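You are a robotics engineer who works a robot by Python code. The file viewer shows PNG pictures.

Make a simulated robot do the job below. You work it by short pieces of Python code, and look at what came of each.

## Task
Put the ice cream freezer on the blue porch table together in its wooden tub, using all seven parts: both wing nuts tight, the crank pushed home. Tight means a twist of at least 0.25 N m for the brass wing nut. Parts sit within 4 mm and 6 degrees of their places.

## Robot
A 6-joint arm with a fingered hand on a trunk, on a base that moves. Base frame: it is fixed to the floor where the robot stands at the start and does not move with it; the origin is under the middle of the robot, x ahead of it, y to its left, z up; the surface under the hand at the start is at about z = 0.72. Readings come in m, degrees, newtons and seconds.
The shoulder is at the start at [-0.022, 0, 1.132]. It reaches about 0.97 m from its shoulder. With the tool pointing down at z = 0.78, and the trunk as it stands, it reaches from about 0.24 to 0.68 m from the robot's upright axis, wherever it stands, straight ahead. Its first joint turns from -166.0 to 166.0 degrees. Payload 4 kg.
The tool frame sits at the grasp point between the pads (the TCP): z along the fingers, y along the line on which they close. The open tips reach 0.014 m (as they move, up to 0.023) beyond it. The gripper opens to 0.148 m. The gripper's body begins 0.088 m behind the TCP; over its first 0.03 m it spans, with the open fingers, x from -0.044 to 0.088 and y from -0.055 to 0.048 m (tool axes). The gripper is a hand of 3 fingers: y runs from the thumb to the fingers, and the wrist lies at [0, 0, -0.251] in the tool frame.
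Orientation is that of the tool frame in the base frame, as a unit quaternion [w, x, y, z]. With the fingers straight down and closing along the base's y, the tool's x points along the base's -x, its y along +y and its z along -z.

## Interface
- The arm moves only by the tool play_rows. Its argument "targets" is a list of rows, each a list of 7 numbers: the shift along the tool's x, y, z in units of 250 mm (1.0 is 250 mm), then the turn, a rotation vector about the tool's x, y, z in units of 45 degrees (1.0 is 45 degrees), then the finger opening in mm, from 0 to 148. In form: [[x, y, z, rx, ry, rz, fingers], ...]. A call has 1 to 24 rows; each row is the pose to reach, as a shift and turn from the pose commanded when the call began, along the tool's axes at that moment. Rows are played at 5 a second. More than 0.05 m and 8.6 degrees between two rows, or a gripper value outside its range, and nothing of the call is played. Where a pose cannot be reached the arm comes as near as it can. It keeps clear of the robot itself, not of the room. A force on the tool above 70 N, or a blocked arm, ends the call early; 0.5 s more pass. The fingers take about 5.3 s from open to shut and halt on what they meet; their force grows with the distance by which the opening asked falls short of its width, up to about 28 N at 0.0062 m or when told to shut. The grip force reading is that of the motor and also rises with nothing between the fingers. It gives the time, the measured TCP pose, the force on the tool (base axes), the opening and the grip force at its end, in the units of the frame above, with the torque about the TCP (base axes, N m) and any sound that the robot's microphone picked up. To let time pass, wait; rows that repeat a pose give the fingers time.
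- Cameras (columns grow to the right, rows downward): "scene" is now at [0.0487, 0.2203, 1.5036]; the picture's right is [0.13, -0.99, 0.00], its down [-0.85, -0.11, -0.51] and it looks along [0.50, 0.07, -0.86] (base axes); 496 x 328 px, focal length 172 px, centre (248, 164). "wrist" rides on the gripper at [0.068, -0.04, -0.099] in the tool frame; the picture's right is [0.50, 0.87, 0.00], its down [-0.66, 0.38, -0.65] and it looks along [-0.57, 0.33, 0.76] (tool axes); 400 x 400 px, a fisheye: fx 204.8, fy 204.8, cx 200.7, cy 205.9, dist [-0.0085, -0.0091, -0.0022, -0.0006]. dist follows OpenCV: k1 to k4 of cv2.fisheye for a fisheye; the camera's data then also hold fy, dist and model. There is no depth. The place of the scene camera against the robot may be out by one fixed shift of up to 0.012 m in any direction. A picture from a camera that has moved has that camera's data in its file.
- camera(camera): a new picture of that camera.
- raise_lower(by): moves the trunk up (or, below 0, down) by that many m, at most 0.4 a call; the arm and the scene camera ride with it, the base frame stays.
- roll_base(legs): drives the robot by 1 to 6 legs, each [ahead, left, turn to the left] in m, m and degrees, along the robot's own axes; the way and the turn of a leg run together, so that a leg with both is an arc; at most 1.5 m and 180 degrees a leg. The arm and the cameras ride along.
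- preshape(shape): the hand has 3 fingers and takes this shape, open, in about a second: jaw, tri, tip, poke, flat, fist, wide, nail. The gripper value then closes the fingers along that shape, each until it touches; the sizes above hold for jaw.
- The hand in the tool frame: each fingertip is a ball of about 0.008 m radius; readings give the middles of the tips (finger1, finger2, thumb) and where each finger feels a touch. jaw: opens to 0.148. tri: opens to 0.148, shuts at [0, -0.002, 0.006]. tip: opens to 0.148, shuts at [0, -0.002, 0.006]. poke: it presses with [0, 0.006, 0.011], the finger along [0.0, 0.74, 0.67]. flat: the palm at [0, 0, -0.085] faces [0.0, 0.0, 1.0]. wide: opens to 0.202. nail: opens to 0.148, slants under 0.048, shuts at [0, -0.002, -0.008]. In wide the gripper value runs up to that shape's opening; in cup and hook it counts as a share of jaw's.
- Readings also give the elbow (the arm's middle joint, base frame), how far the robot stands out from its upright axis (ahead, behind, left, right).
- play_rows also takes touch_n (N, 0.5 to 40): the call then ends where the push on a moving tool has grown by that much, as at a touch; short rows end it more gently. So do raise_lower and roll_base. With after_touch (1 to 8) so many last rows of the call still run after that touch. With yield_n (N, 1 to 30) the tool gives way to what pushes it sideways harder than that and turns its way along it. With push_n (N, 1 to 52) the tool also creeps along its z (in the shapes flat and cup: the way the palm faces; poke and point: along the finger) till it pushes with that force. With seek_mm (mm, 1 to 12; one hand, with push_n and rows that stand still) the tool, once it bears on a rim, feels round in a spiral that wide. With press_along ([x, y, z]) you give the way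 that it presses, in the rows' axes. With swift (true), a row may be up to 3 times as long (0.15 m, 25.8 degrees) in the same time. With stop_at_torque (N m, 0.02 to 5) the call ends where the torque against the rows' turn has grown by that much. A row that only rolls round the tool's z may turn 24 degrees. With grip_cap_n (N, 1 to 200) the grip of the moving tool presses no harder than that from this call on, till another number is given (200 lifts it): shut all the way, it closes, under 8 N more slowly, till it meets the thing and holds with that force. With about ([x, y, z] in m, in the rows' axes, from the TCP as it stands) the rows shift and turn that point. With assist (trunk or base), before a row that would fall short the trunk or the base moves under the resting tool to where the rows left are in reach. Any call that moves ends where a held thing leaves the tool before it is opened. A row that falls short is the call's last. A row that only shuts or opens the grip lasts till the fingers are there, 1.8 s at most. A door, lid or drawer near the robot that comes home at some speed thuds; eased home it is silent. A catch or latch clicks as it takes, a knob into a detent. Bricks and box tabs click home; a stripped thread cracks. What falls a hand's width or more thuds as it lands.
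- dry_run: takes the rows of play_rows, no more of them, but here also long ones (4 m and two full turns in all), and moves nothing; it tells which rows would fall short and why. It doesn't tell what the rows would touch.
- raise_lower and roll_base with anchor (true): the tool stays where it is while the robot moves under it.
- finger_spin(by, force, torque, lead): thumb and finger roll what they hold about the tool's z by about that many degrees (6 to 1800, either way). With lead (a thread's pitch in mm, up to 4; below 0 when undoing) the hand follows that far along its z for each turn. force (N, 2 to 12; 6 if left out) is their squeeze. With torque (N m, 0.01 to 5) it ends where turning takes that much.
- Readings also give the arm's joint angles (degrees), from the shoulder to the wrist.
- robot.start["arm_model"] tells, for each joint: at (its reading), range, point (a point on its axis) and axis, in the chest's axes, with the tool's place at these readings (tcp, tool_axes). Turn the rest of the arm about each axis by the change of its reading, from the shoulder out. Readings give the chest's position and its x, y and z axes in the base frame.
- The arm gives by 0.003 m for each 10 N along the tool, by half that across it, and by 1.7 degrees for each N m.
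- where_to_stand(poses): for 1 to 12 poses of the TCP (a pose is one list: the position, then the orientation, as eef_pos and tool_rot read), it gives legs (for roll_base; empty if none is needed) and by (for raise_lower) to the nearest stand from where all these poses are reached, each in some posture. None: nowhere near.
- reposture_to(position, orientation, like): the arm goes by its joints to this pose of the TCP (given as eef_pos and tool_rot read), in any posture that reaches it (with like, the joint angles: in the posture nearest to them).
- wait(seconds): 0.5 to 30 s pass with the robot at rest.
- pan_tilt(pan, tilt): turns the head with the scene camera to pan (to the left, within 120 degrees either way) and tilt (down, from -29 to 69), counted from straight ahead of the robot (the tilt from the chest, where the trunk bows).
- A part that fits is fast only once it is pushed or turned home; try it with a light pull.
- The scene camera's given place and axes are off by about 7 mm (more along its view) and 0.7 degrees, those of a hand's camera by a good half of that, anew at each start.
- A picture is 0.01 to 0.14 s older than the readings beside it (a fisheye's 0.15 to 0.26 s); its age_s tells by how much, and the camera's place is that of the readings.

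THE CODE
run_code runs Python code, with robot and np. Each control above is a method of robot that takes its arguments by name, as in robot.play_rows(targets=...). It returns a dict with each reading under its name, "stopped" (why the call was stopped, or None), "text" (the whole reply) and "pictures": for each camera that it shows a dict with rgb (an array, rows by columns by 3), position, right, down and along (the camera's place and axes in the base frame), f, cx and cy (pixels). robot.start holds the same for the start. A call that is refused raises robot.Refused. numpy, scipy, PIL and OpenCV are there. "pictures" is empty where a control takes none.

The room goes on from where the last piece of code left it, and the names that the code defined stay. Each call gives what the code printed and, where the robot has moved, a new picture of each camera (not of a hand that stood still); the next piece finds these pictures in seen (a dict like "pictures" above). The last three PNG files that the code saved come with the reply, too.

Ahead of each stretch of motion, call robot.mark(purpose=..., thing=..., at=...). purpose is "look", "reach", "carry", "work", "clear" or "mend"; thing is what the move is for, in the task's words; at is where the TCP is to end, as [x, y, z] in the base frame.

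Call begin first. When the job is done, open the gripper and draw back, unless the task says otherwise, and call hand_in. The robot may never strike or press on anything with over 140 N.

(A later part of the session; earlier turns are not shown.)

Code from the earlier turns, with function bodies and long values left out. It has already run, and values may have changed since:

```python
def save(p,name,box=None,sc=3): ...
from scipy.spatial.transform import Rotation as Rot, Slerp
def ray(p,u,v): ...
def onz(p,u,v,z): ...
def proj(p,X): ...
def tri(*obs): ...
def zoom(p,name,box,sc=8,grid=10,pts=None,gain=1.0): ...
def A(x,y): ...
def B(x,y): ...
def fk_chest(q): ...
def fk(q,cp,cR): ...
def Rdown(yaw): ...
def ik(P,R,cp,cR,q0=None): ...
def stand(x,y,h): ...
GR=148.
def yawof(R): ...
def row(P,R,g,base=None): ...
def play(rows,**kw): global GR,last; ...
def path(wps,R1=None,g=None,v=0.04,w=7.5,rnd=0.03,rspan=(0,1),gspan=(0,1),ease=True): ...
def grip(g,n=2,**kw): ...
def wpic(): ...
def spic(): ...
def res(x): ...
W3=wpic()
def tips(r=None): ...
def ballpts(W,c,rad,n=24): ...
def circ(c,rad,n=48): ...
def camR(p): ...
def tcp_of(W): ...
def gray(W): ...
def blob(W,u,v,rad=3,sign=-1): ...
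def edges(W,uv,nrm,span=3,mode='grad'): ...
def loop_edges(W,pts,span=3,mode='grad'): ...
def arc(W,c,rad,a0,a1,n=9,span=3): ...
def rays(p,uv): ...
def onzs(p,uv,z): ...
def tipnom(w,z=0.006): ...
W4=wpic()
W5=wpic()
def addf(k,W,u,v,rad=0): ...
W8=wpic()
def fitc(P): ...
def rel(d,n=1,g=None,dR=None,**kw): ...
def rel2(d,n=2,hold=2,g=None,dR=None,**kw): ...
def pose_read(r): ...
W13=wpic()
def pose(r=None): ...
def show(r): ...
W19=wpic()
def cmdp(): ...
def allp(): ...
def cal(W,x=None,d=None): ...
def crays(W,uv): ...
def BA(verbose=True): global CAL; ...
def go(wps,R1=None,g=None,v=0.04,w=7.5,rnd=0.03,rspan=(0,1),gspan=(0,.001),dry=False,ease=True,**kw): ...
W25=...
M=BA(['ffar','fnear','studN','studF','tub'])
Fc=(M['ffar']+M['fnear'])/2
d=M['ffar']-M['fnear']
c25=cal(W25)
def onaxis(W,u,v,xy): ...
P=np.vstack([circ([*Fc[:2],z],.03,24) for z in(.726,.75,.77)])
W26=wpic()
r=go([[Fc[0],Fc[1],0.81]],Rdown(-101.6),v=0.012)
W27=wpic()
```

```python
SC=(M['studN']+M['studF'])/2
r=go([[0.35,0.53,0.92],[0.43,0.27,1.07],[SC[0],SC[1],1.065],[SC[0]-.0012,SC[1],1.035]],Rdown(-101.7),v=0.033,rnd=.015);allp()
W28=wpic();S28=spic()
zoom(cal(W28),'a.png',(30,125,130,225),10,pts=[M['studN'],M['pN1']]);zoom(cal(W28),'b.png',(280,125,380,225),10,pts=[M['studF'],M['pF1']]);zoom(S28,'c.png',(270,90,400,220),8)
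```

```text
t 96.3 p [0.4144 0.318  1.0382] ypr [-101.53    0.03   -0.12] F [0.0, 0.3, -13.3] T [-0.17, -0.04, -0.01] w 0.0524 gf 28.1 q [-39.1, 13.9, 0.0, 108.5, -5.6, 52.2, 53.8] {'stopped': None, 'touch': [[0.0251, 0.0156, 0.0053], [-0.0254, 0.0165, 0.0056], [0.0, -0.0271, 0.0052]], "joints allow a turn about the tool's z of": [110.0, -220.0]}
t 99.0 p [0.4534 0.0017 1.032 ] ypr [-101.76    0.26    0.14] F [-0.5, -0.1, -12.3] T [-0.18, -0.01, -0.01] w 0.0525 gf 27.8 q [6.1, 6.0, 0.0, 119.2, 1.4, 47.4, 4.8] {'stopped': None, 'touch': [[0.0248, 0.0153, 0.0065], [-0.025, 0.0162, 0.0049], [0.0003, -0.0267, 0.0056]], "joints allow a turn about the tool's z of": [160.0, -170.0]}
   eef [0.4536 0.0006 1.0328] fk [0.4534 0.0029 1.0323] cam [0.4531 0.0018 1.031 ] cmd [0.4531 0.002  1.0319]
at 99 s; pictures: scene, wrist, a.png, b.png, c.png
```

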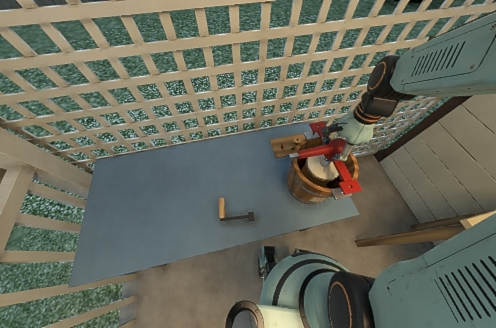

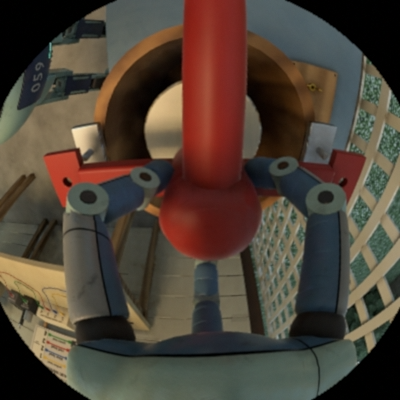

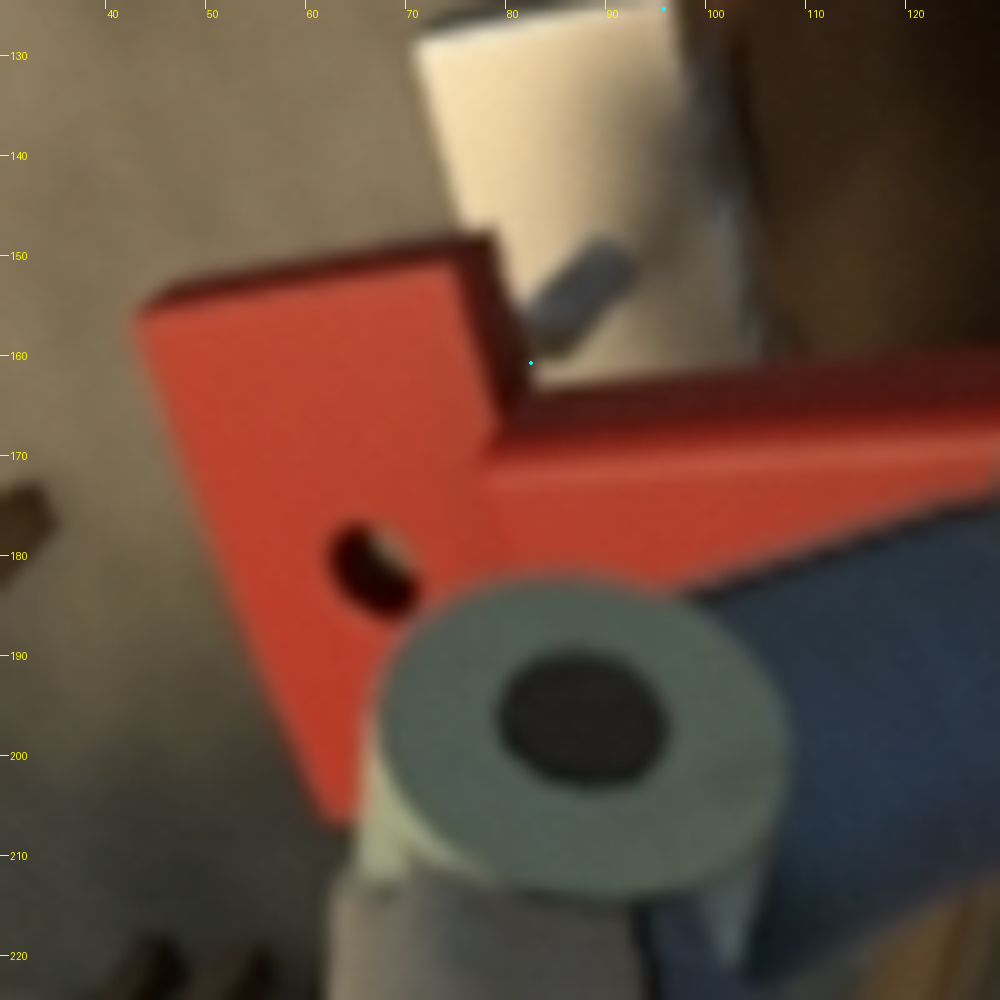

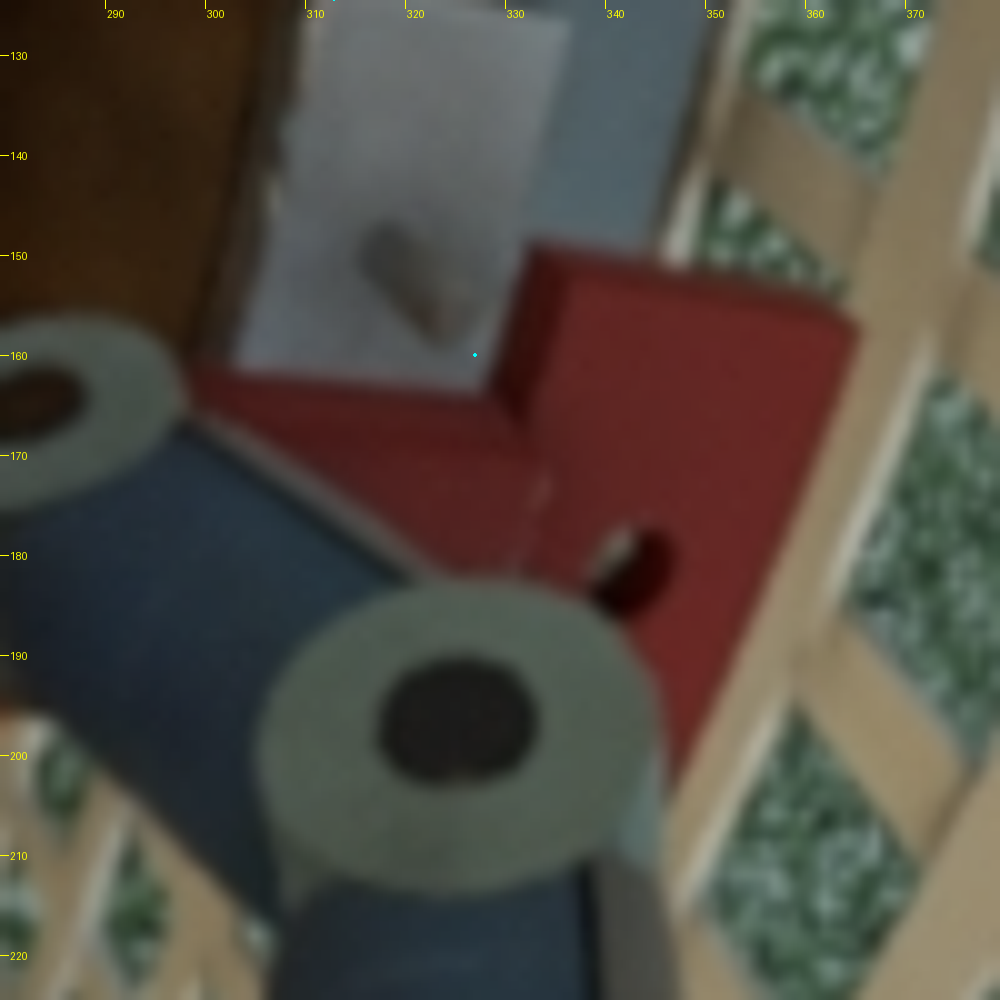

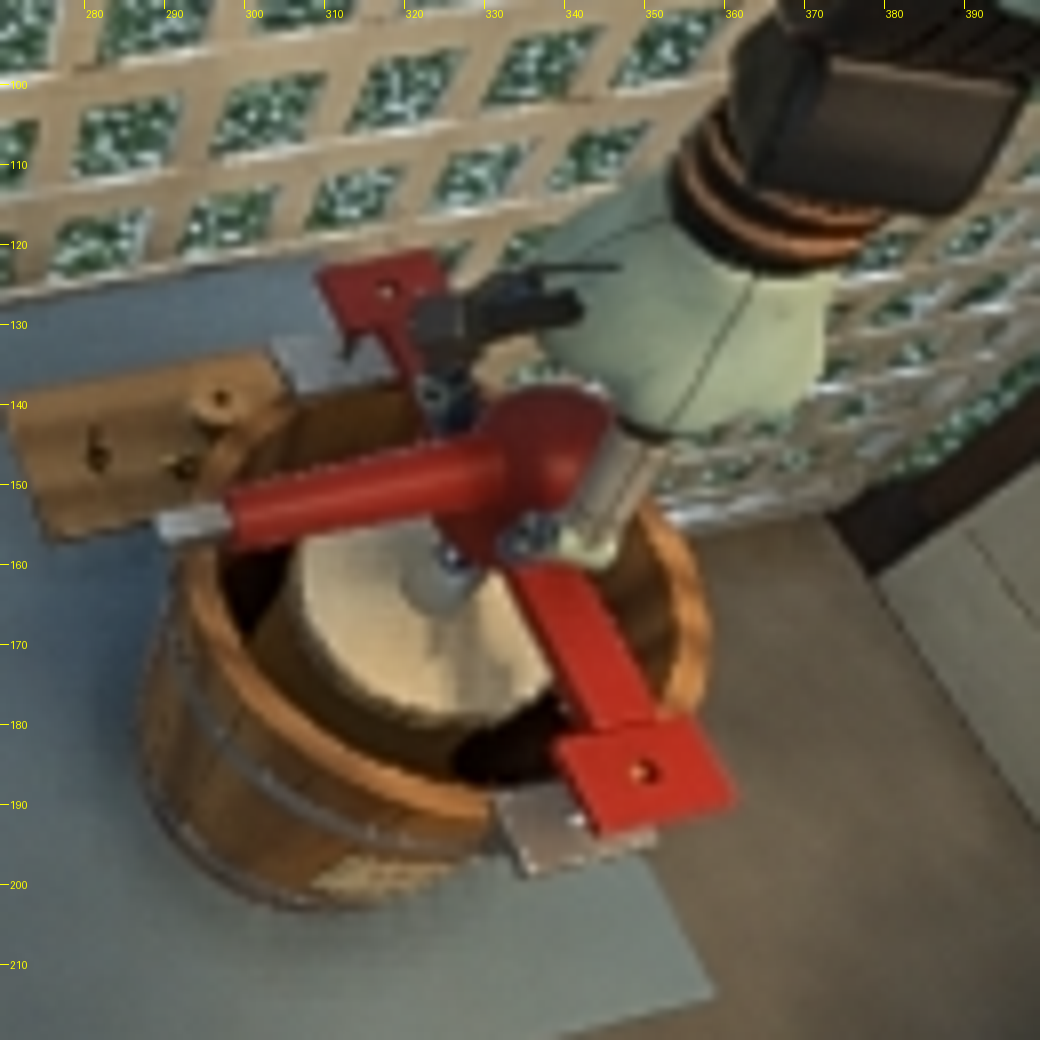

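```python
def pair(W,a,b,Lx=0.2437):
    from scipy.optimize import brentq
    z=brentq(lambda z:np.linalg.norm(onz(W,*a,z)-onz(W,*b,z))-Lx,0.6,W['position'][2]-.02)
    A_,B_=onz(W,*a,z),onz(W,*b,z);d=B_-A_;return (A_+B_)/2,round(np.degrees(np.arctan2(d[1],d[0])),2)
W29=wpic();c=cal(W29)
print('holes',pair(c,(67,181.6),(342.8,181.6)))
print('holes at grasp',pair(cal(W26),(66.3,181.4),(343.2,181.2)),tcp_of(W26)[0])
print('stud bases',pair(c,(90,151.7),(318.3,150.3)))
print('W19 bases',pair(cal(W19),(87.3,156),(323,154.8)),'tops',pair(cal(W19),(80.2,163.3),(331.5,162)))
E=loop_edges(c,circ(M['tub'][:3],M['tub'][3],72),3.5)
keep=((E[:,0]<285)&(E[:,1]<118)&(abs(E[:,0]-213)>42))|((E[:,1]>203)&(abs(E[:,0]-208)>52)&(abs(E[:,0]-208)<70))
print(fitc(onzs(c,E[keep],.944)))
zoom(c,'a.png',(30,110,130,210),10,pts=[M['studN'],M['pN1']]);zoom(c,'b.png',(280,110,380,210),10,pts=[M['studF'],M['pF1']],gain=1.3)
zoom(c,'c.png',(60,0,360,240),4,pts=circ(M['tub'][:3],M['tub'][3],72))
```

```text
holes (array([0.4562, 0.001 , 1.001 ]), np.float64(18.02))
holes at grasp (array([0.3143, 0.5954, 0.7264]), np.float64(18.43)) [0.3123 0.5959 0.7559]
stud bases (array([0.4545, 0.0041, 0.9477]), np.float64(18.58))
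W19 bases (array([0.4549, 0.0026, 0.9508]), np.float64(18.49)) tops (array([0.4553, 0.0038, 0.9677]), np.float64(18.51))
(array([0.4543, 0.0049, 0.1158]), np.float64(0.00206))
at 99 s; pictures: a.png, b.png, c.png
```

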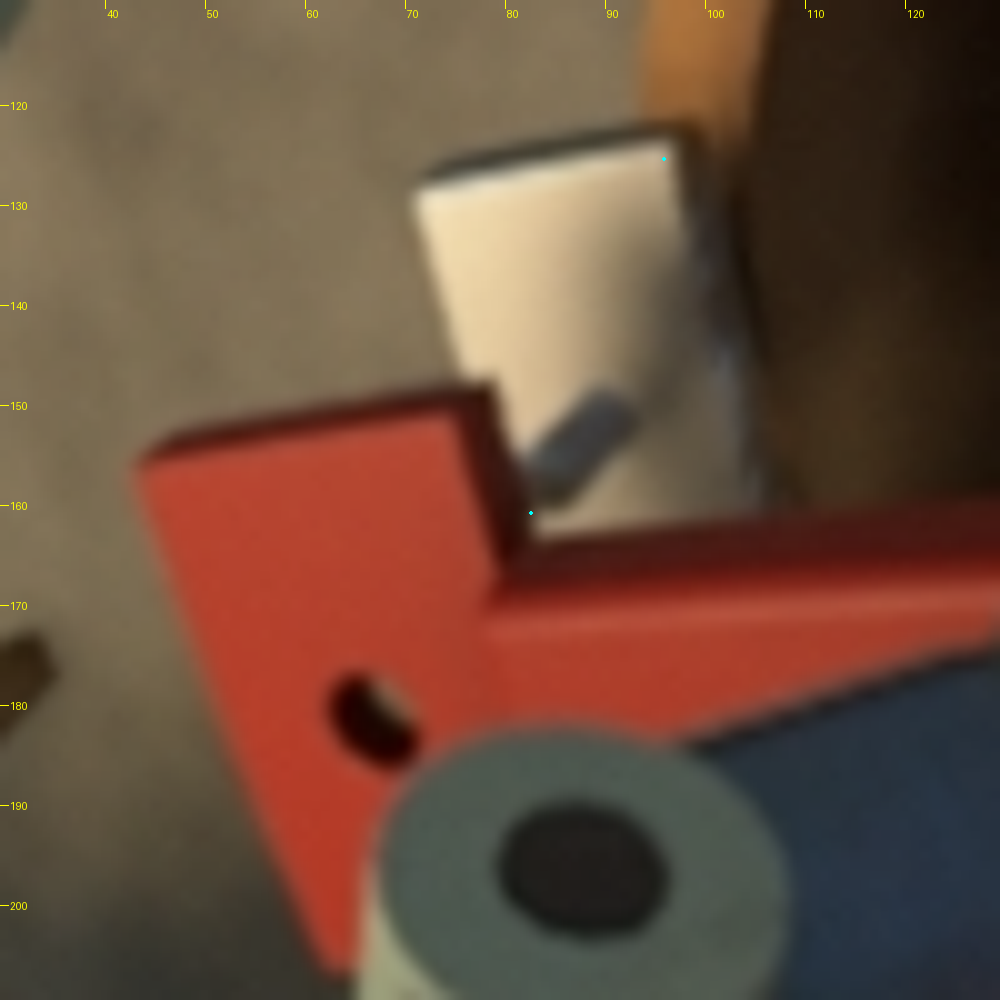

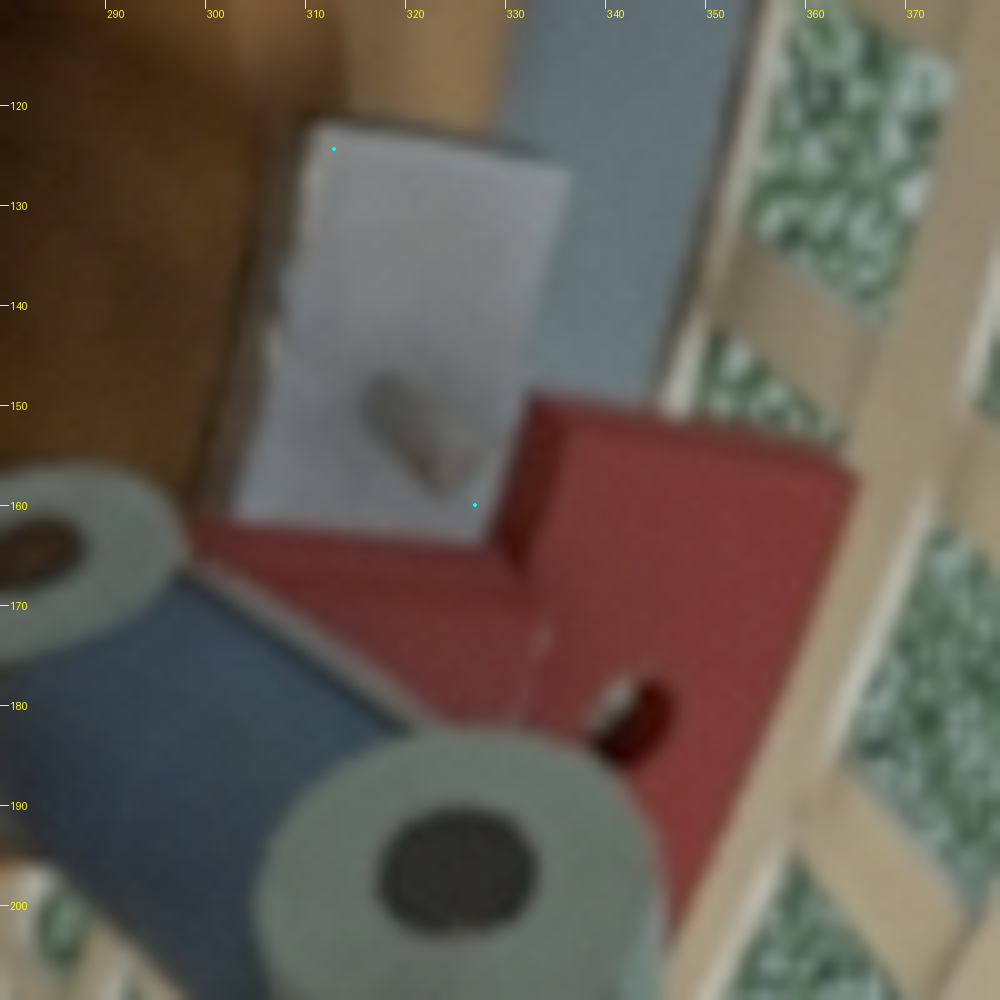

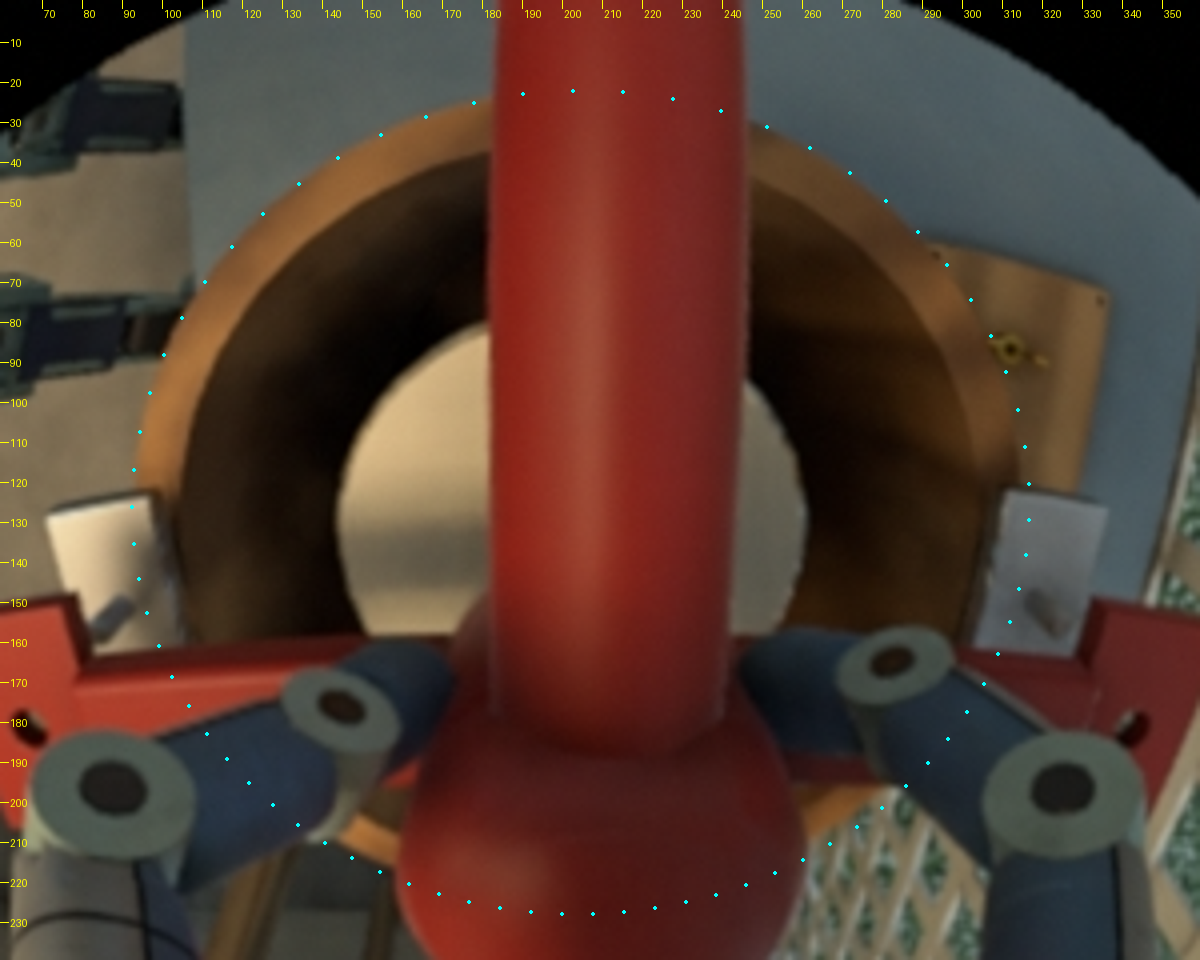

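```python
def Rz(a): return Rot.from_euler('z',a,degrees=True).as_matrix()
r=rel([-0.0014,0.0035,-0.019],4,dR=Rz(0.45));allp()
W30=wpic();c=cal(W30)
zoom(c,'a.png',(30,110,130,210),10,pts=[M['studN'],M['pN1']]);zoom(c,'b.png',(280,110,380,210),10,pts=[M['studF'],M['pF1']],gain=1.3)
```

```text
t 100.1 p [0.4515 0.0059 1.0132] ypr [-101.37    0.42   -0.03] F [-0.9, -0.2, -12.2] T [-0.13, -0.06, 0.01] w 0.0522 gf 28.3 q [5.6, 7.6, 0.0, 120.8, 1.6, 44.4, 4.7] {'stopped': None, 'touch': [[0.0245, 0.0155, 0.0058], [-0.0244, 0.017, 0.0049], [-0.0002, -0.0261, 0.0054]], "joints allow a turn about the tool's z of": [160.0, -170.0]}
   eef [0.4527 0.0048 1.013 ] fk [0.4508 0.0069 1.0133] cam [0.4509 0.0061 1.0134] cmd [0.4517 0.0058 1.0126]
at 100 s; pictures: scene, wrist, a.png, b.png
```

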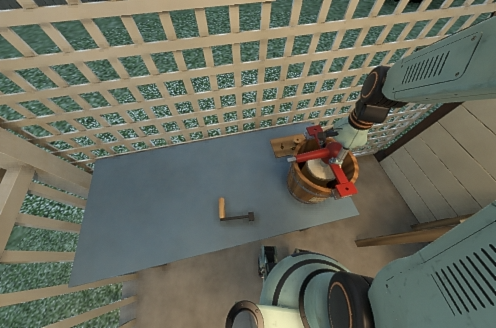

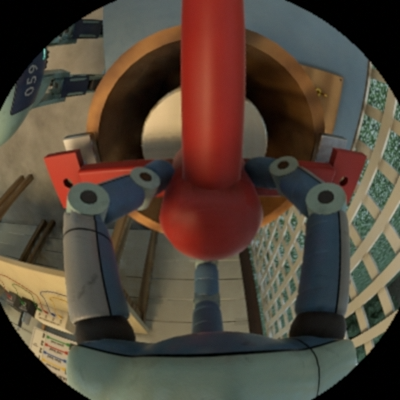

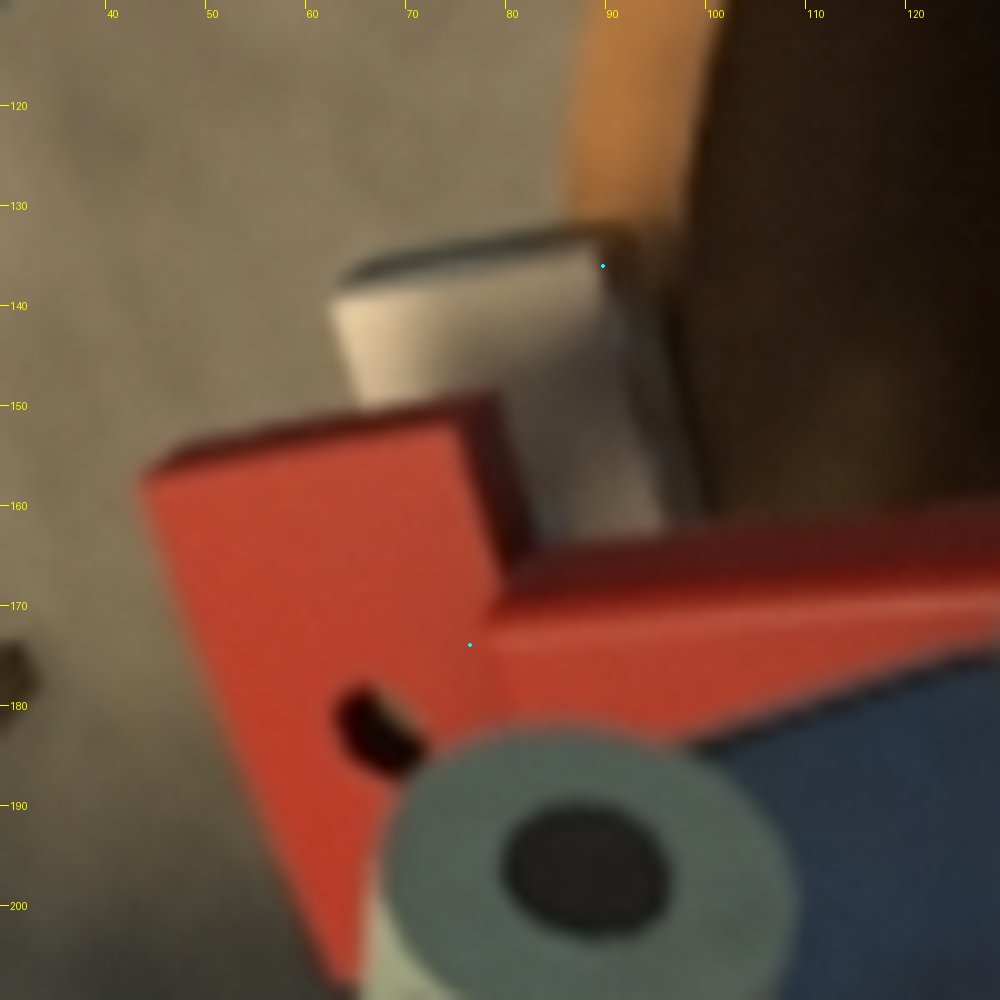

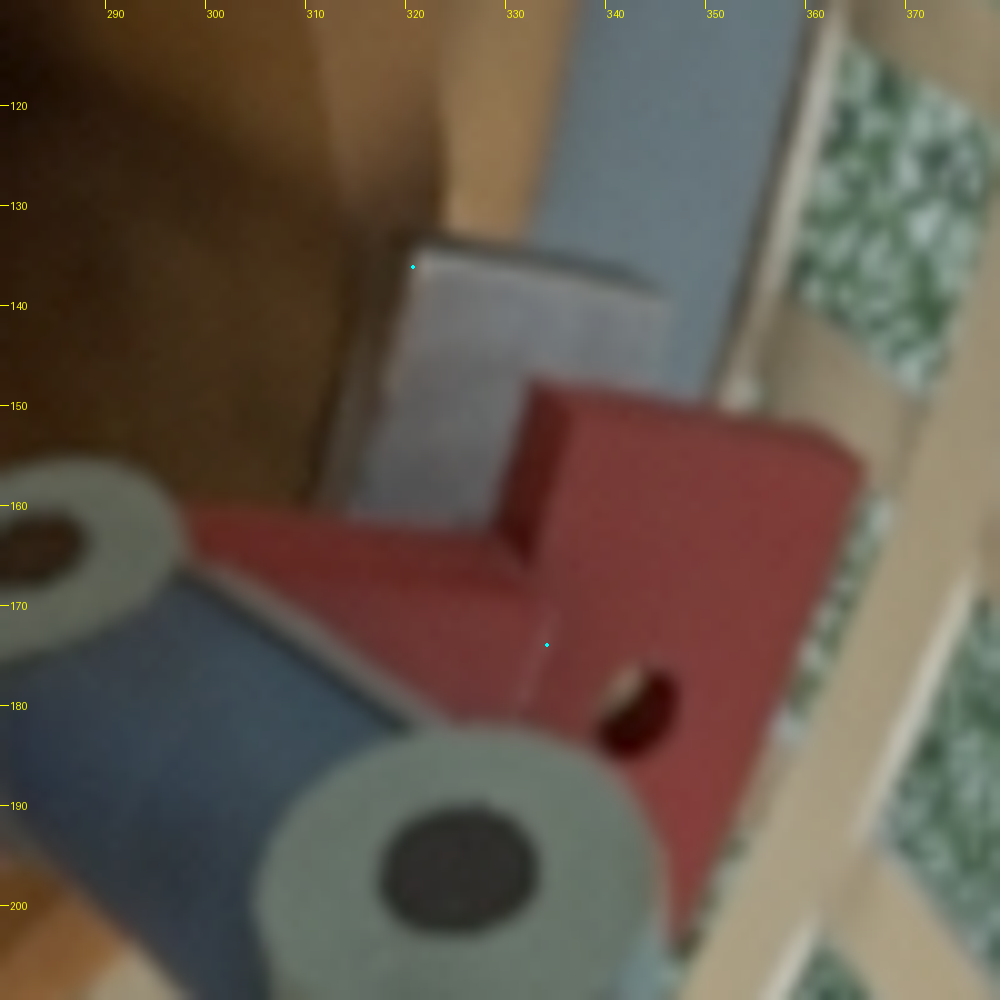

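```python
for nm,W,o,i in [('19',W19,((67.3,132.3),(343.6,130.5)),((94,126.8),(317,125.3))),('29',W29,((70.7,128.5),(336.7,126.3)),((97,123.3),(310.7,122))),('30',W30,((62.3,139.3),(346.3,139)),((89.3,134.3),(321,134.2)))]:
    print(nm,pair(cal(W),*o,.28),pair(cal(W),*i,.212))
print('holes',pair(cal(W30),(67.6,182.6),(343.3,180.6)))
print('pads',pair(cal(W30),(43.3,157.5),(366,156),.28),pair(cal(W30),(75,151.7),(337.5,150),.22))
```

```text
19 (array([0.4462, 0.0315, 0.9503]), np.float64(18.72)) (array([0.4455, 0.0314, 0.9497]), np.float64(18.73))
29 (array([0.4449, 0.0324, 0.9458]), np.float64(18.83)) (array([0.4444, 0.032 , 0.9455]), np.float64(18.7))
30 (array([0.4448, 0.0327, 0.9486]), np.float64(18.7)) (array([0.4445, 0.033 , 0.9495]), np.float64(18.72))
holes (array([0.4541, 0.0055, 0.9833]), np.float64(18.85))
pads (array([0.4453, 0.0315, 0.983 ]), np.float64(18.87)) (array([0.4467, 0.0289, 0.9742]), np.float64(19.08))
at 100 s; pictures: none, as the robot has not moved
```

```python
p,R=pose();R1=Rz(-.3)@R
rows=[row(p+[0,-0.0012,-0.002*(i+1)],R1,GR) for i in range(15)]
r=play(rows,touch_n=8);allp()
W31=wpic();c=cal(W31)
zoom(c,'a.png',(30,130,130,230),8,pts=[M['studN'],M['pN1']]);zoom(c,'b.png',(280,130,380,230),8,pts=[M['studF'],M['pF1']],gain=1.3)
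```

```text
t 103.6 p [0.4525 0.0052 0.9887] ypr [-101.7     0.36    0.05] F [0.6, 0.3, -10.3] T [-0.1, 0.01, -0.04] w 0.0523 gf 28.2 q [5.6, 10.3, 0.0, 122.0, 1.6, 40.4, 5.0] {'stopped': "stopped in row 15: the force on the tool changed by as much as was asked; the commanded pose now lies on the row's line, as far along as the tool got", 'touch': [[0.0253, 0.017, 0.0057], [-0.025, 0.0173, 0.0045], [0.0005, -0.026, 0.0047]], "joints allow a turn about the tool's z of": [160.0, -170.0]}
   eef [0.4534 0.0055 0.9889] fk [0.452  0.006  0.9889] cam [0.4521 0.0041 0.9884] cmd [0.4513 0.0045 0.9879]
at 104 s; pictures: scene, wrist, a.png, b.png
```

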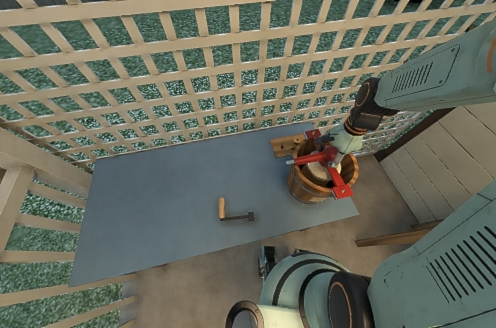

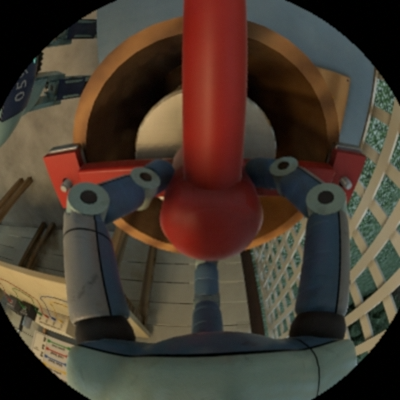

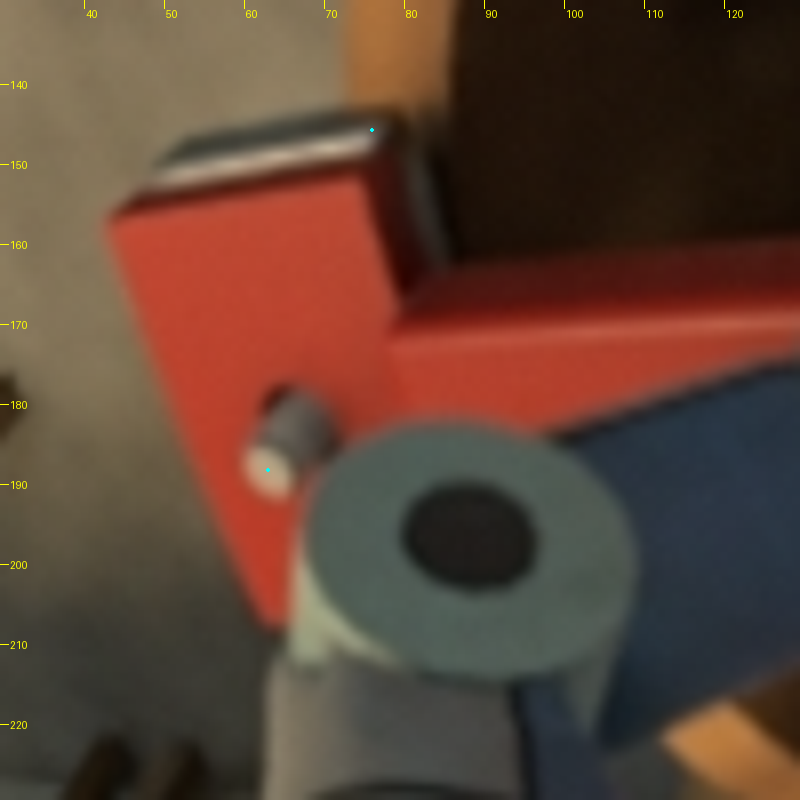

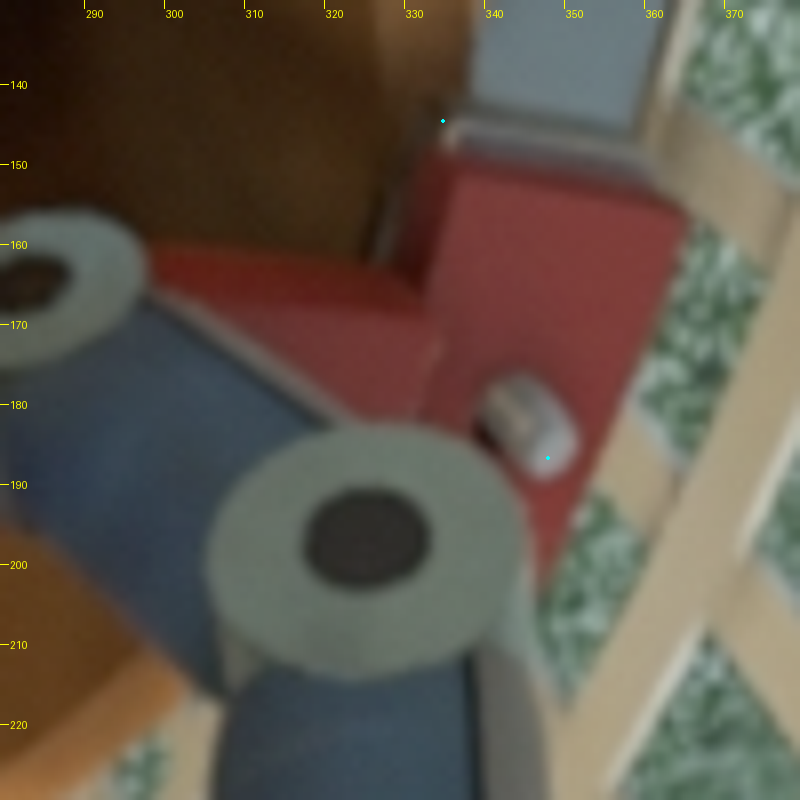

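```python
addf('studN',W31,63,188.3);addf('studF',W31,348.3,186.3)
r=rel2([0,0,-0.0035],2)
robot.mark(purpose="clear",thing="gear frame",at=[0.453,0.005,1.07])
grip(85,1)
W32=wpic()
go([[0.453,0.005,1.07]],Rdown(-102),v=0.025)
W33=wpic();S33=spic()
zoom(cal(W33),'a.png',(0,0,400,300),4,grid=20,pts=[M['studN'],M['studF']])
zoom(W13,'b.png',(155,35,215,115),14,gain=1.6)
for k,obs in dict(A1=[(W13,177.5,53),(W4,76,110),(W3,101.2,97.5)],A2=[(W13,202,55.2),(W4,74,133.5),(W3,98,115)],B1=[(W13,173,81),(W4,53.5,107.5),(W5,69.5,130.7)],B2=[(W13,174.2,104),(W4,37,108.3),(W5,55,130.7)]).items():
    print(k,tri(*[(cal(W),u,v) for W,u,v in obs]))
```

```text
t 104.5 p [0.4522 0.0047 0.988 ] ypr [-101.82    0.46    0.01] F [-0.6, -4.0, -1.3] T [0.01, -0.01, 0.0] w 0.0524 gf 27.8 q [5.7, 10.5, 0.0, 122.0, 1.8, 40.3, 4.8] {'stopped': None, 'mean force': [-0.05, -2.41, -1.5], 'touch': [[0.0256, 0.0172, 0.005], [-0.0263, 0.0174, 0.0048], [-0.0005, -0.0256, 0.0054]], "joints allow a turn about the tool's z of": [160.0, -170.0]}
t 106.9 p [0.4517 0.0047 0.9892] ypr [-101.83    0.45   -0.01] F [0.0, -0.8, -0.4] T [0.01, 0.02, 0.01] w 0.0848 gf 0.1 q [5.7, 10.3, 0.0, 122.1, 1.8, 40.4, 4.8] {'stopped': None, 'mean force': [0.41, -0.05, -2.57], "joints allow a turn about the tool's z of": [160.0, -170.0]}
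t 108.5 p [0.4541 0.006  1.0701] ypr [-101.83    0.03    0.23] F [-0.7, 0.0, 0.0] T [0.01, 0.02, 0.0] w 0.0847 gf 0.1 q [5.3, 2.8, 0.0, 116.3, 0.7, 53.5, 6.2] {'stopped': None, "joints allow a turn about the tool's z of": [160.0, -180.0]}
A1 (array([0.6359, 0.1225, 0.7393]), [0.0006, 0.0005, 0.0005])
A2 (array([0.6677, 0.1289, 0.7424]), [0.0, 0.0009, 0.0009])
B1 (array([0.6427, 0.0831, 0.7401]), [0.0007, 0.0009, 0.0002])
B2 (array([0.6534, 0.0512, 0.7407]), [0.0006, 0.0004, 0.0002])
at 108 s; pictures: scene, wrist, a.png, b.png
```

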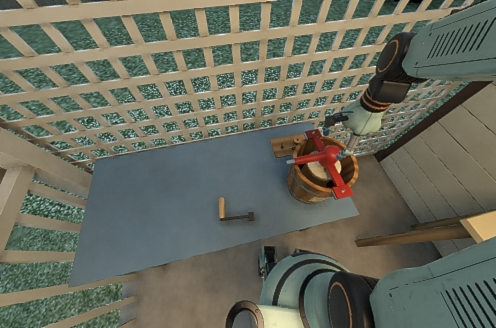

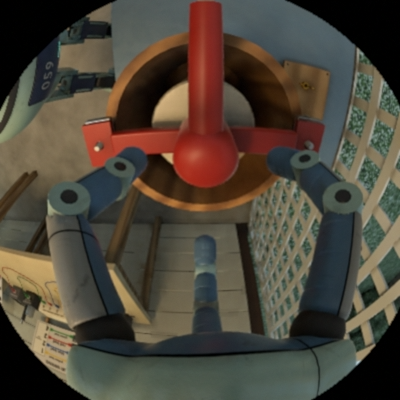

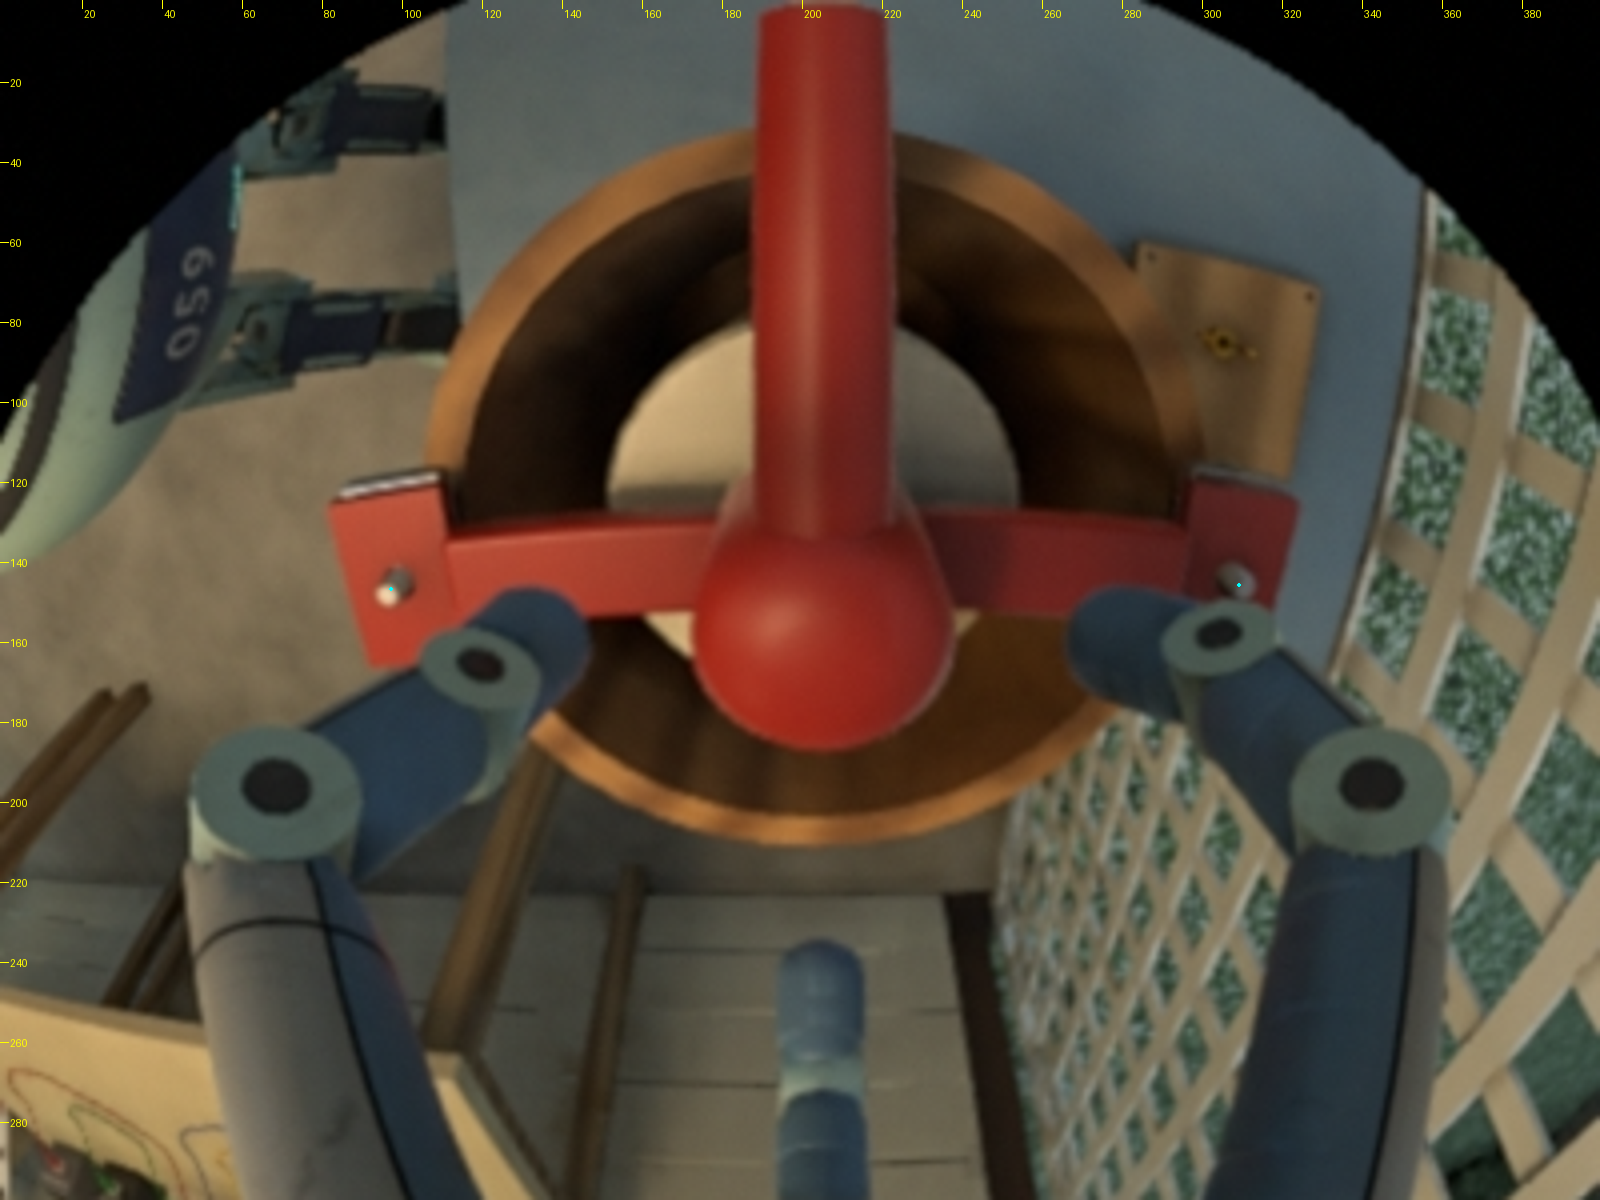

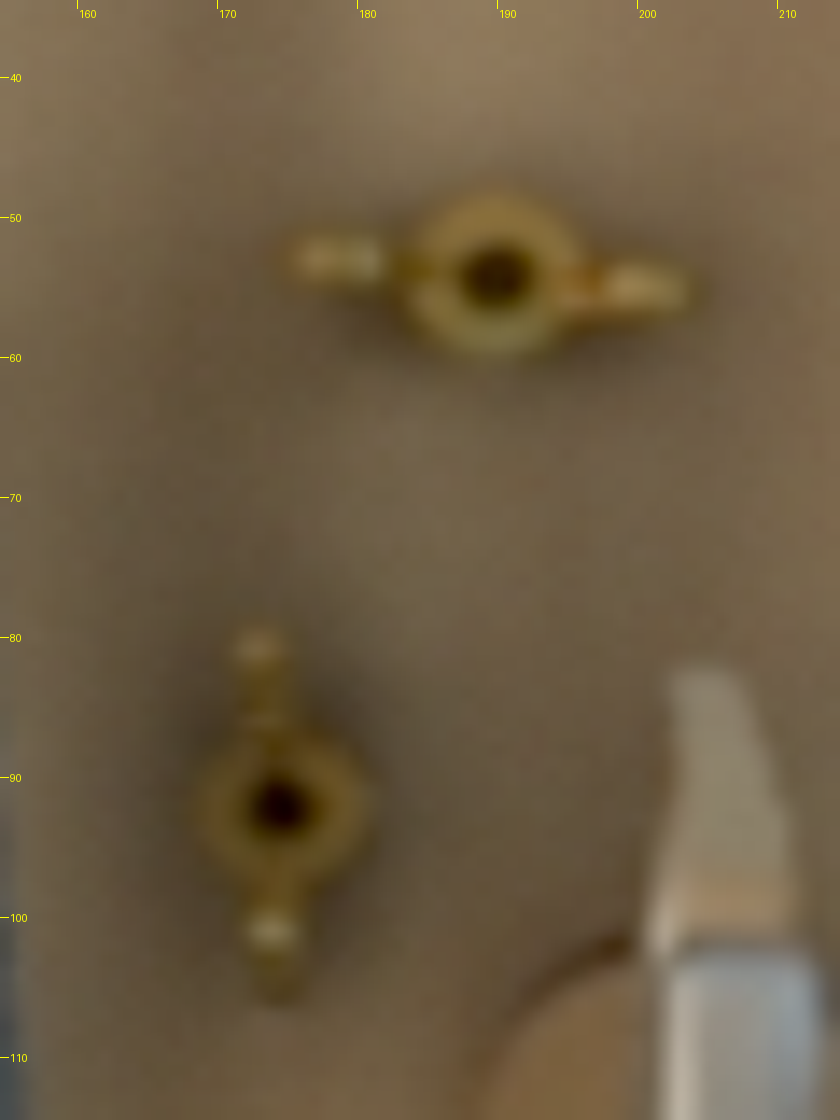

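```python
NA=M['nutA']
robot.mark(purpose="reach",thing="wing nut",at=[NA[0],NA[1],0.739])
r=go([[0.665,0.135,1.06],[NA[0]+.004,NA[1]+.003,0.86],[NA[0],NA[1],0.772]],Rdown(-167.5),g=34,v=0.032,rspan=(0,.5),rnd=.025);allp()
W34=wpic();S34=spic();print(r['fingertips'])
zoom(cal(W34),'a.png',(140,110,270,240),8,pts=[NA],gain=1.4);zoom(S34,'b.png',(230,60,400,220),6)
```

```text
t 112.9 p [0.6518 0.1257 0.772 ] ypr [-167.46   -0.12    0.29] F [-0.5, 0.0, 0.0] T [0.01, -0.07, -0.02] w 0.0337 gf 0.0 q [-8.0, 57.1, 0.0, 75.3, -2.0, 40.6, 86.9] {'stopped': None, "joints allow a turn about the tool's z of": [80.0, -260.0]}
   eef [0.6512 0.1262 0.7725] fk [0.6526 0.1262 0.7724] cam [0.6515 0.1248 0.7711] cmd [0.6519 0.1252 0.7712]
[[0.022, 0.0122, 0.0061], [-0.0215, 0.0121, 0.0064], [0.0, -0.0257, 0.0061]]
at 113 s; pictures: scene, wrist, a.png, b.png
```

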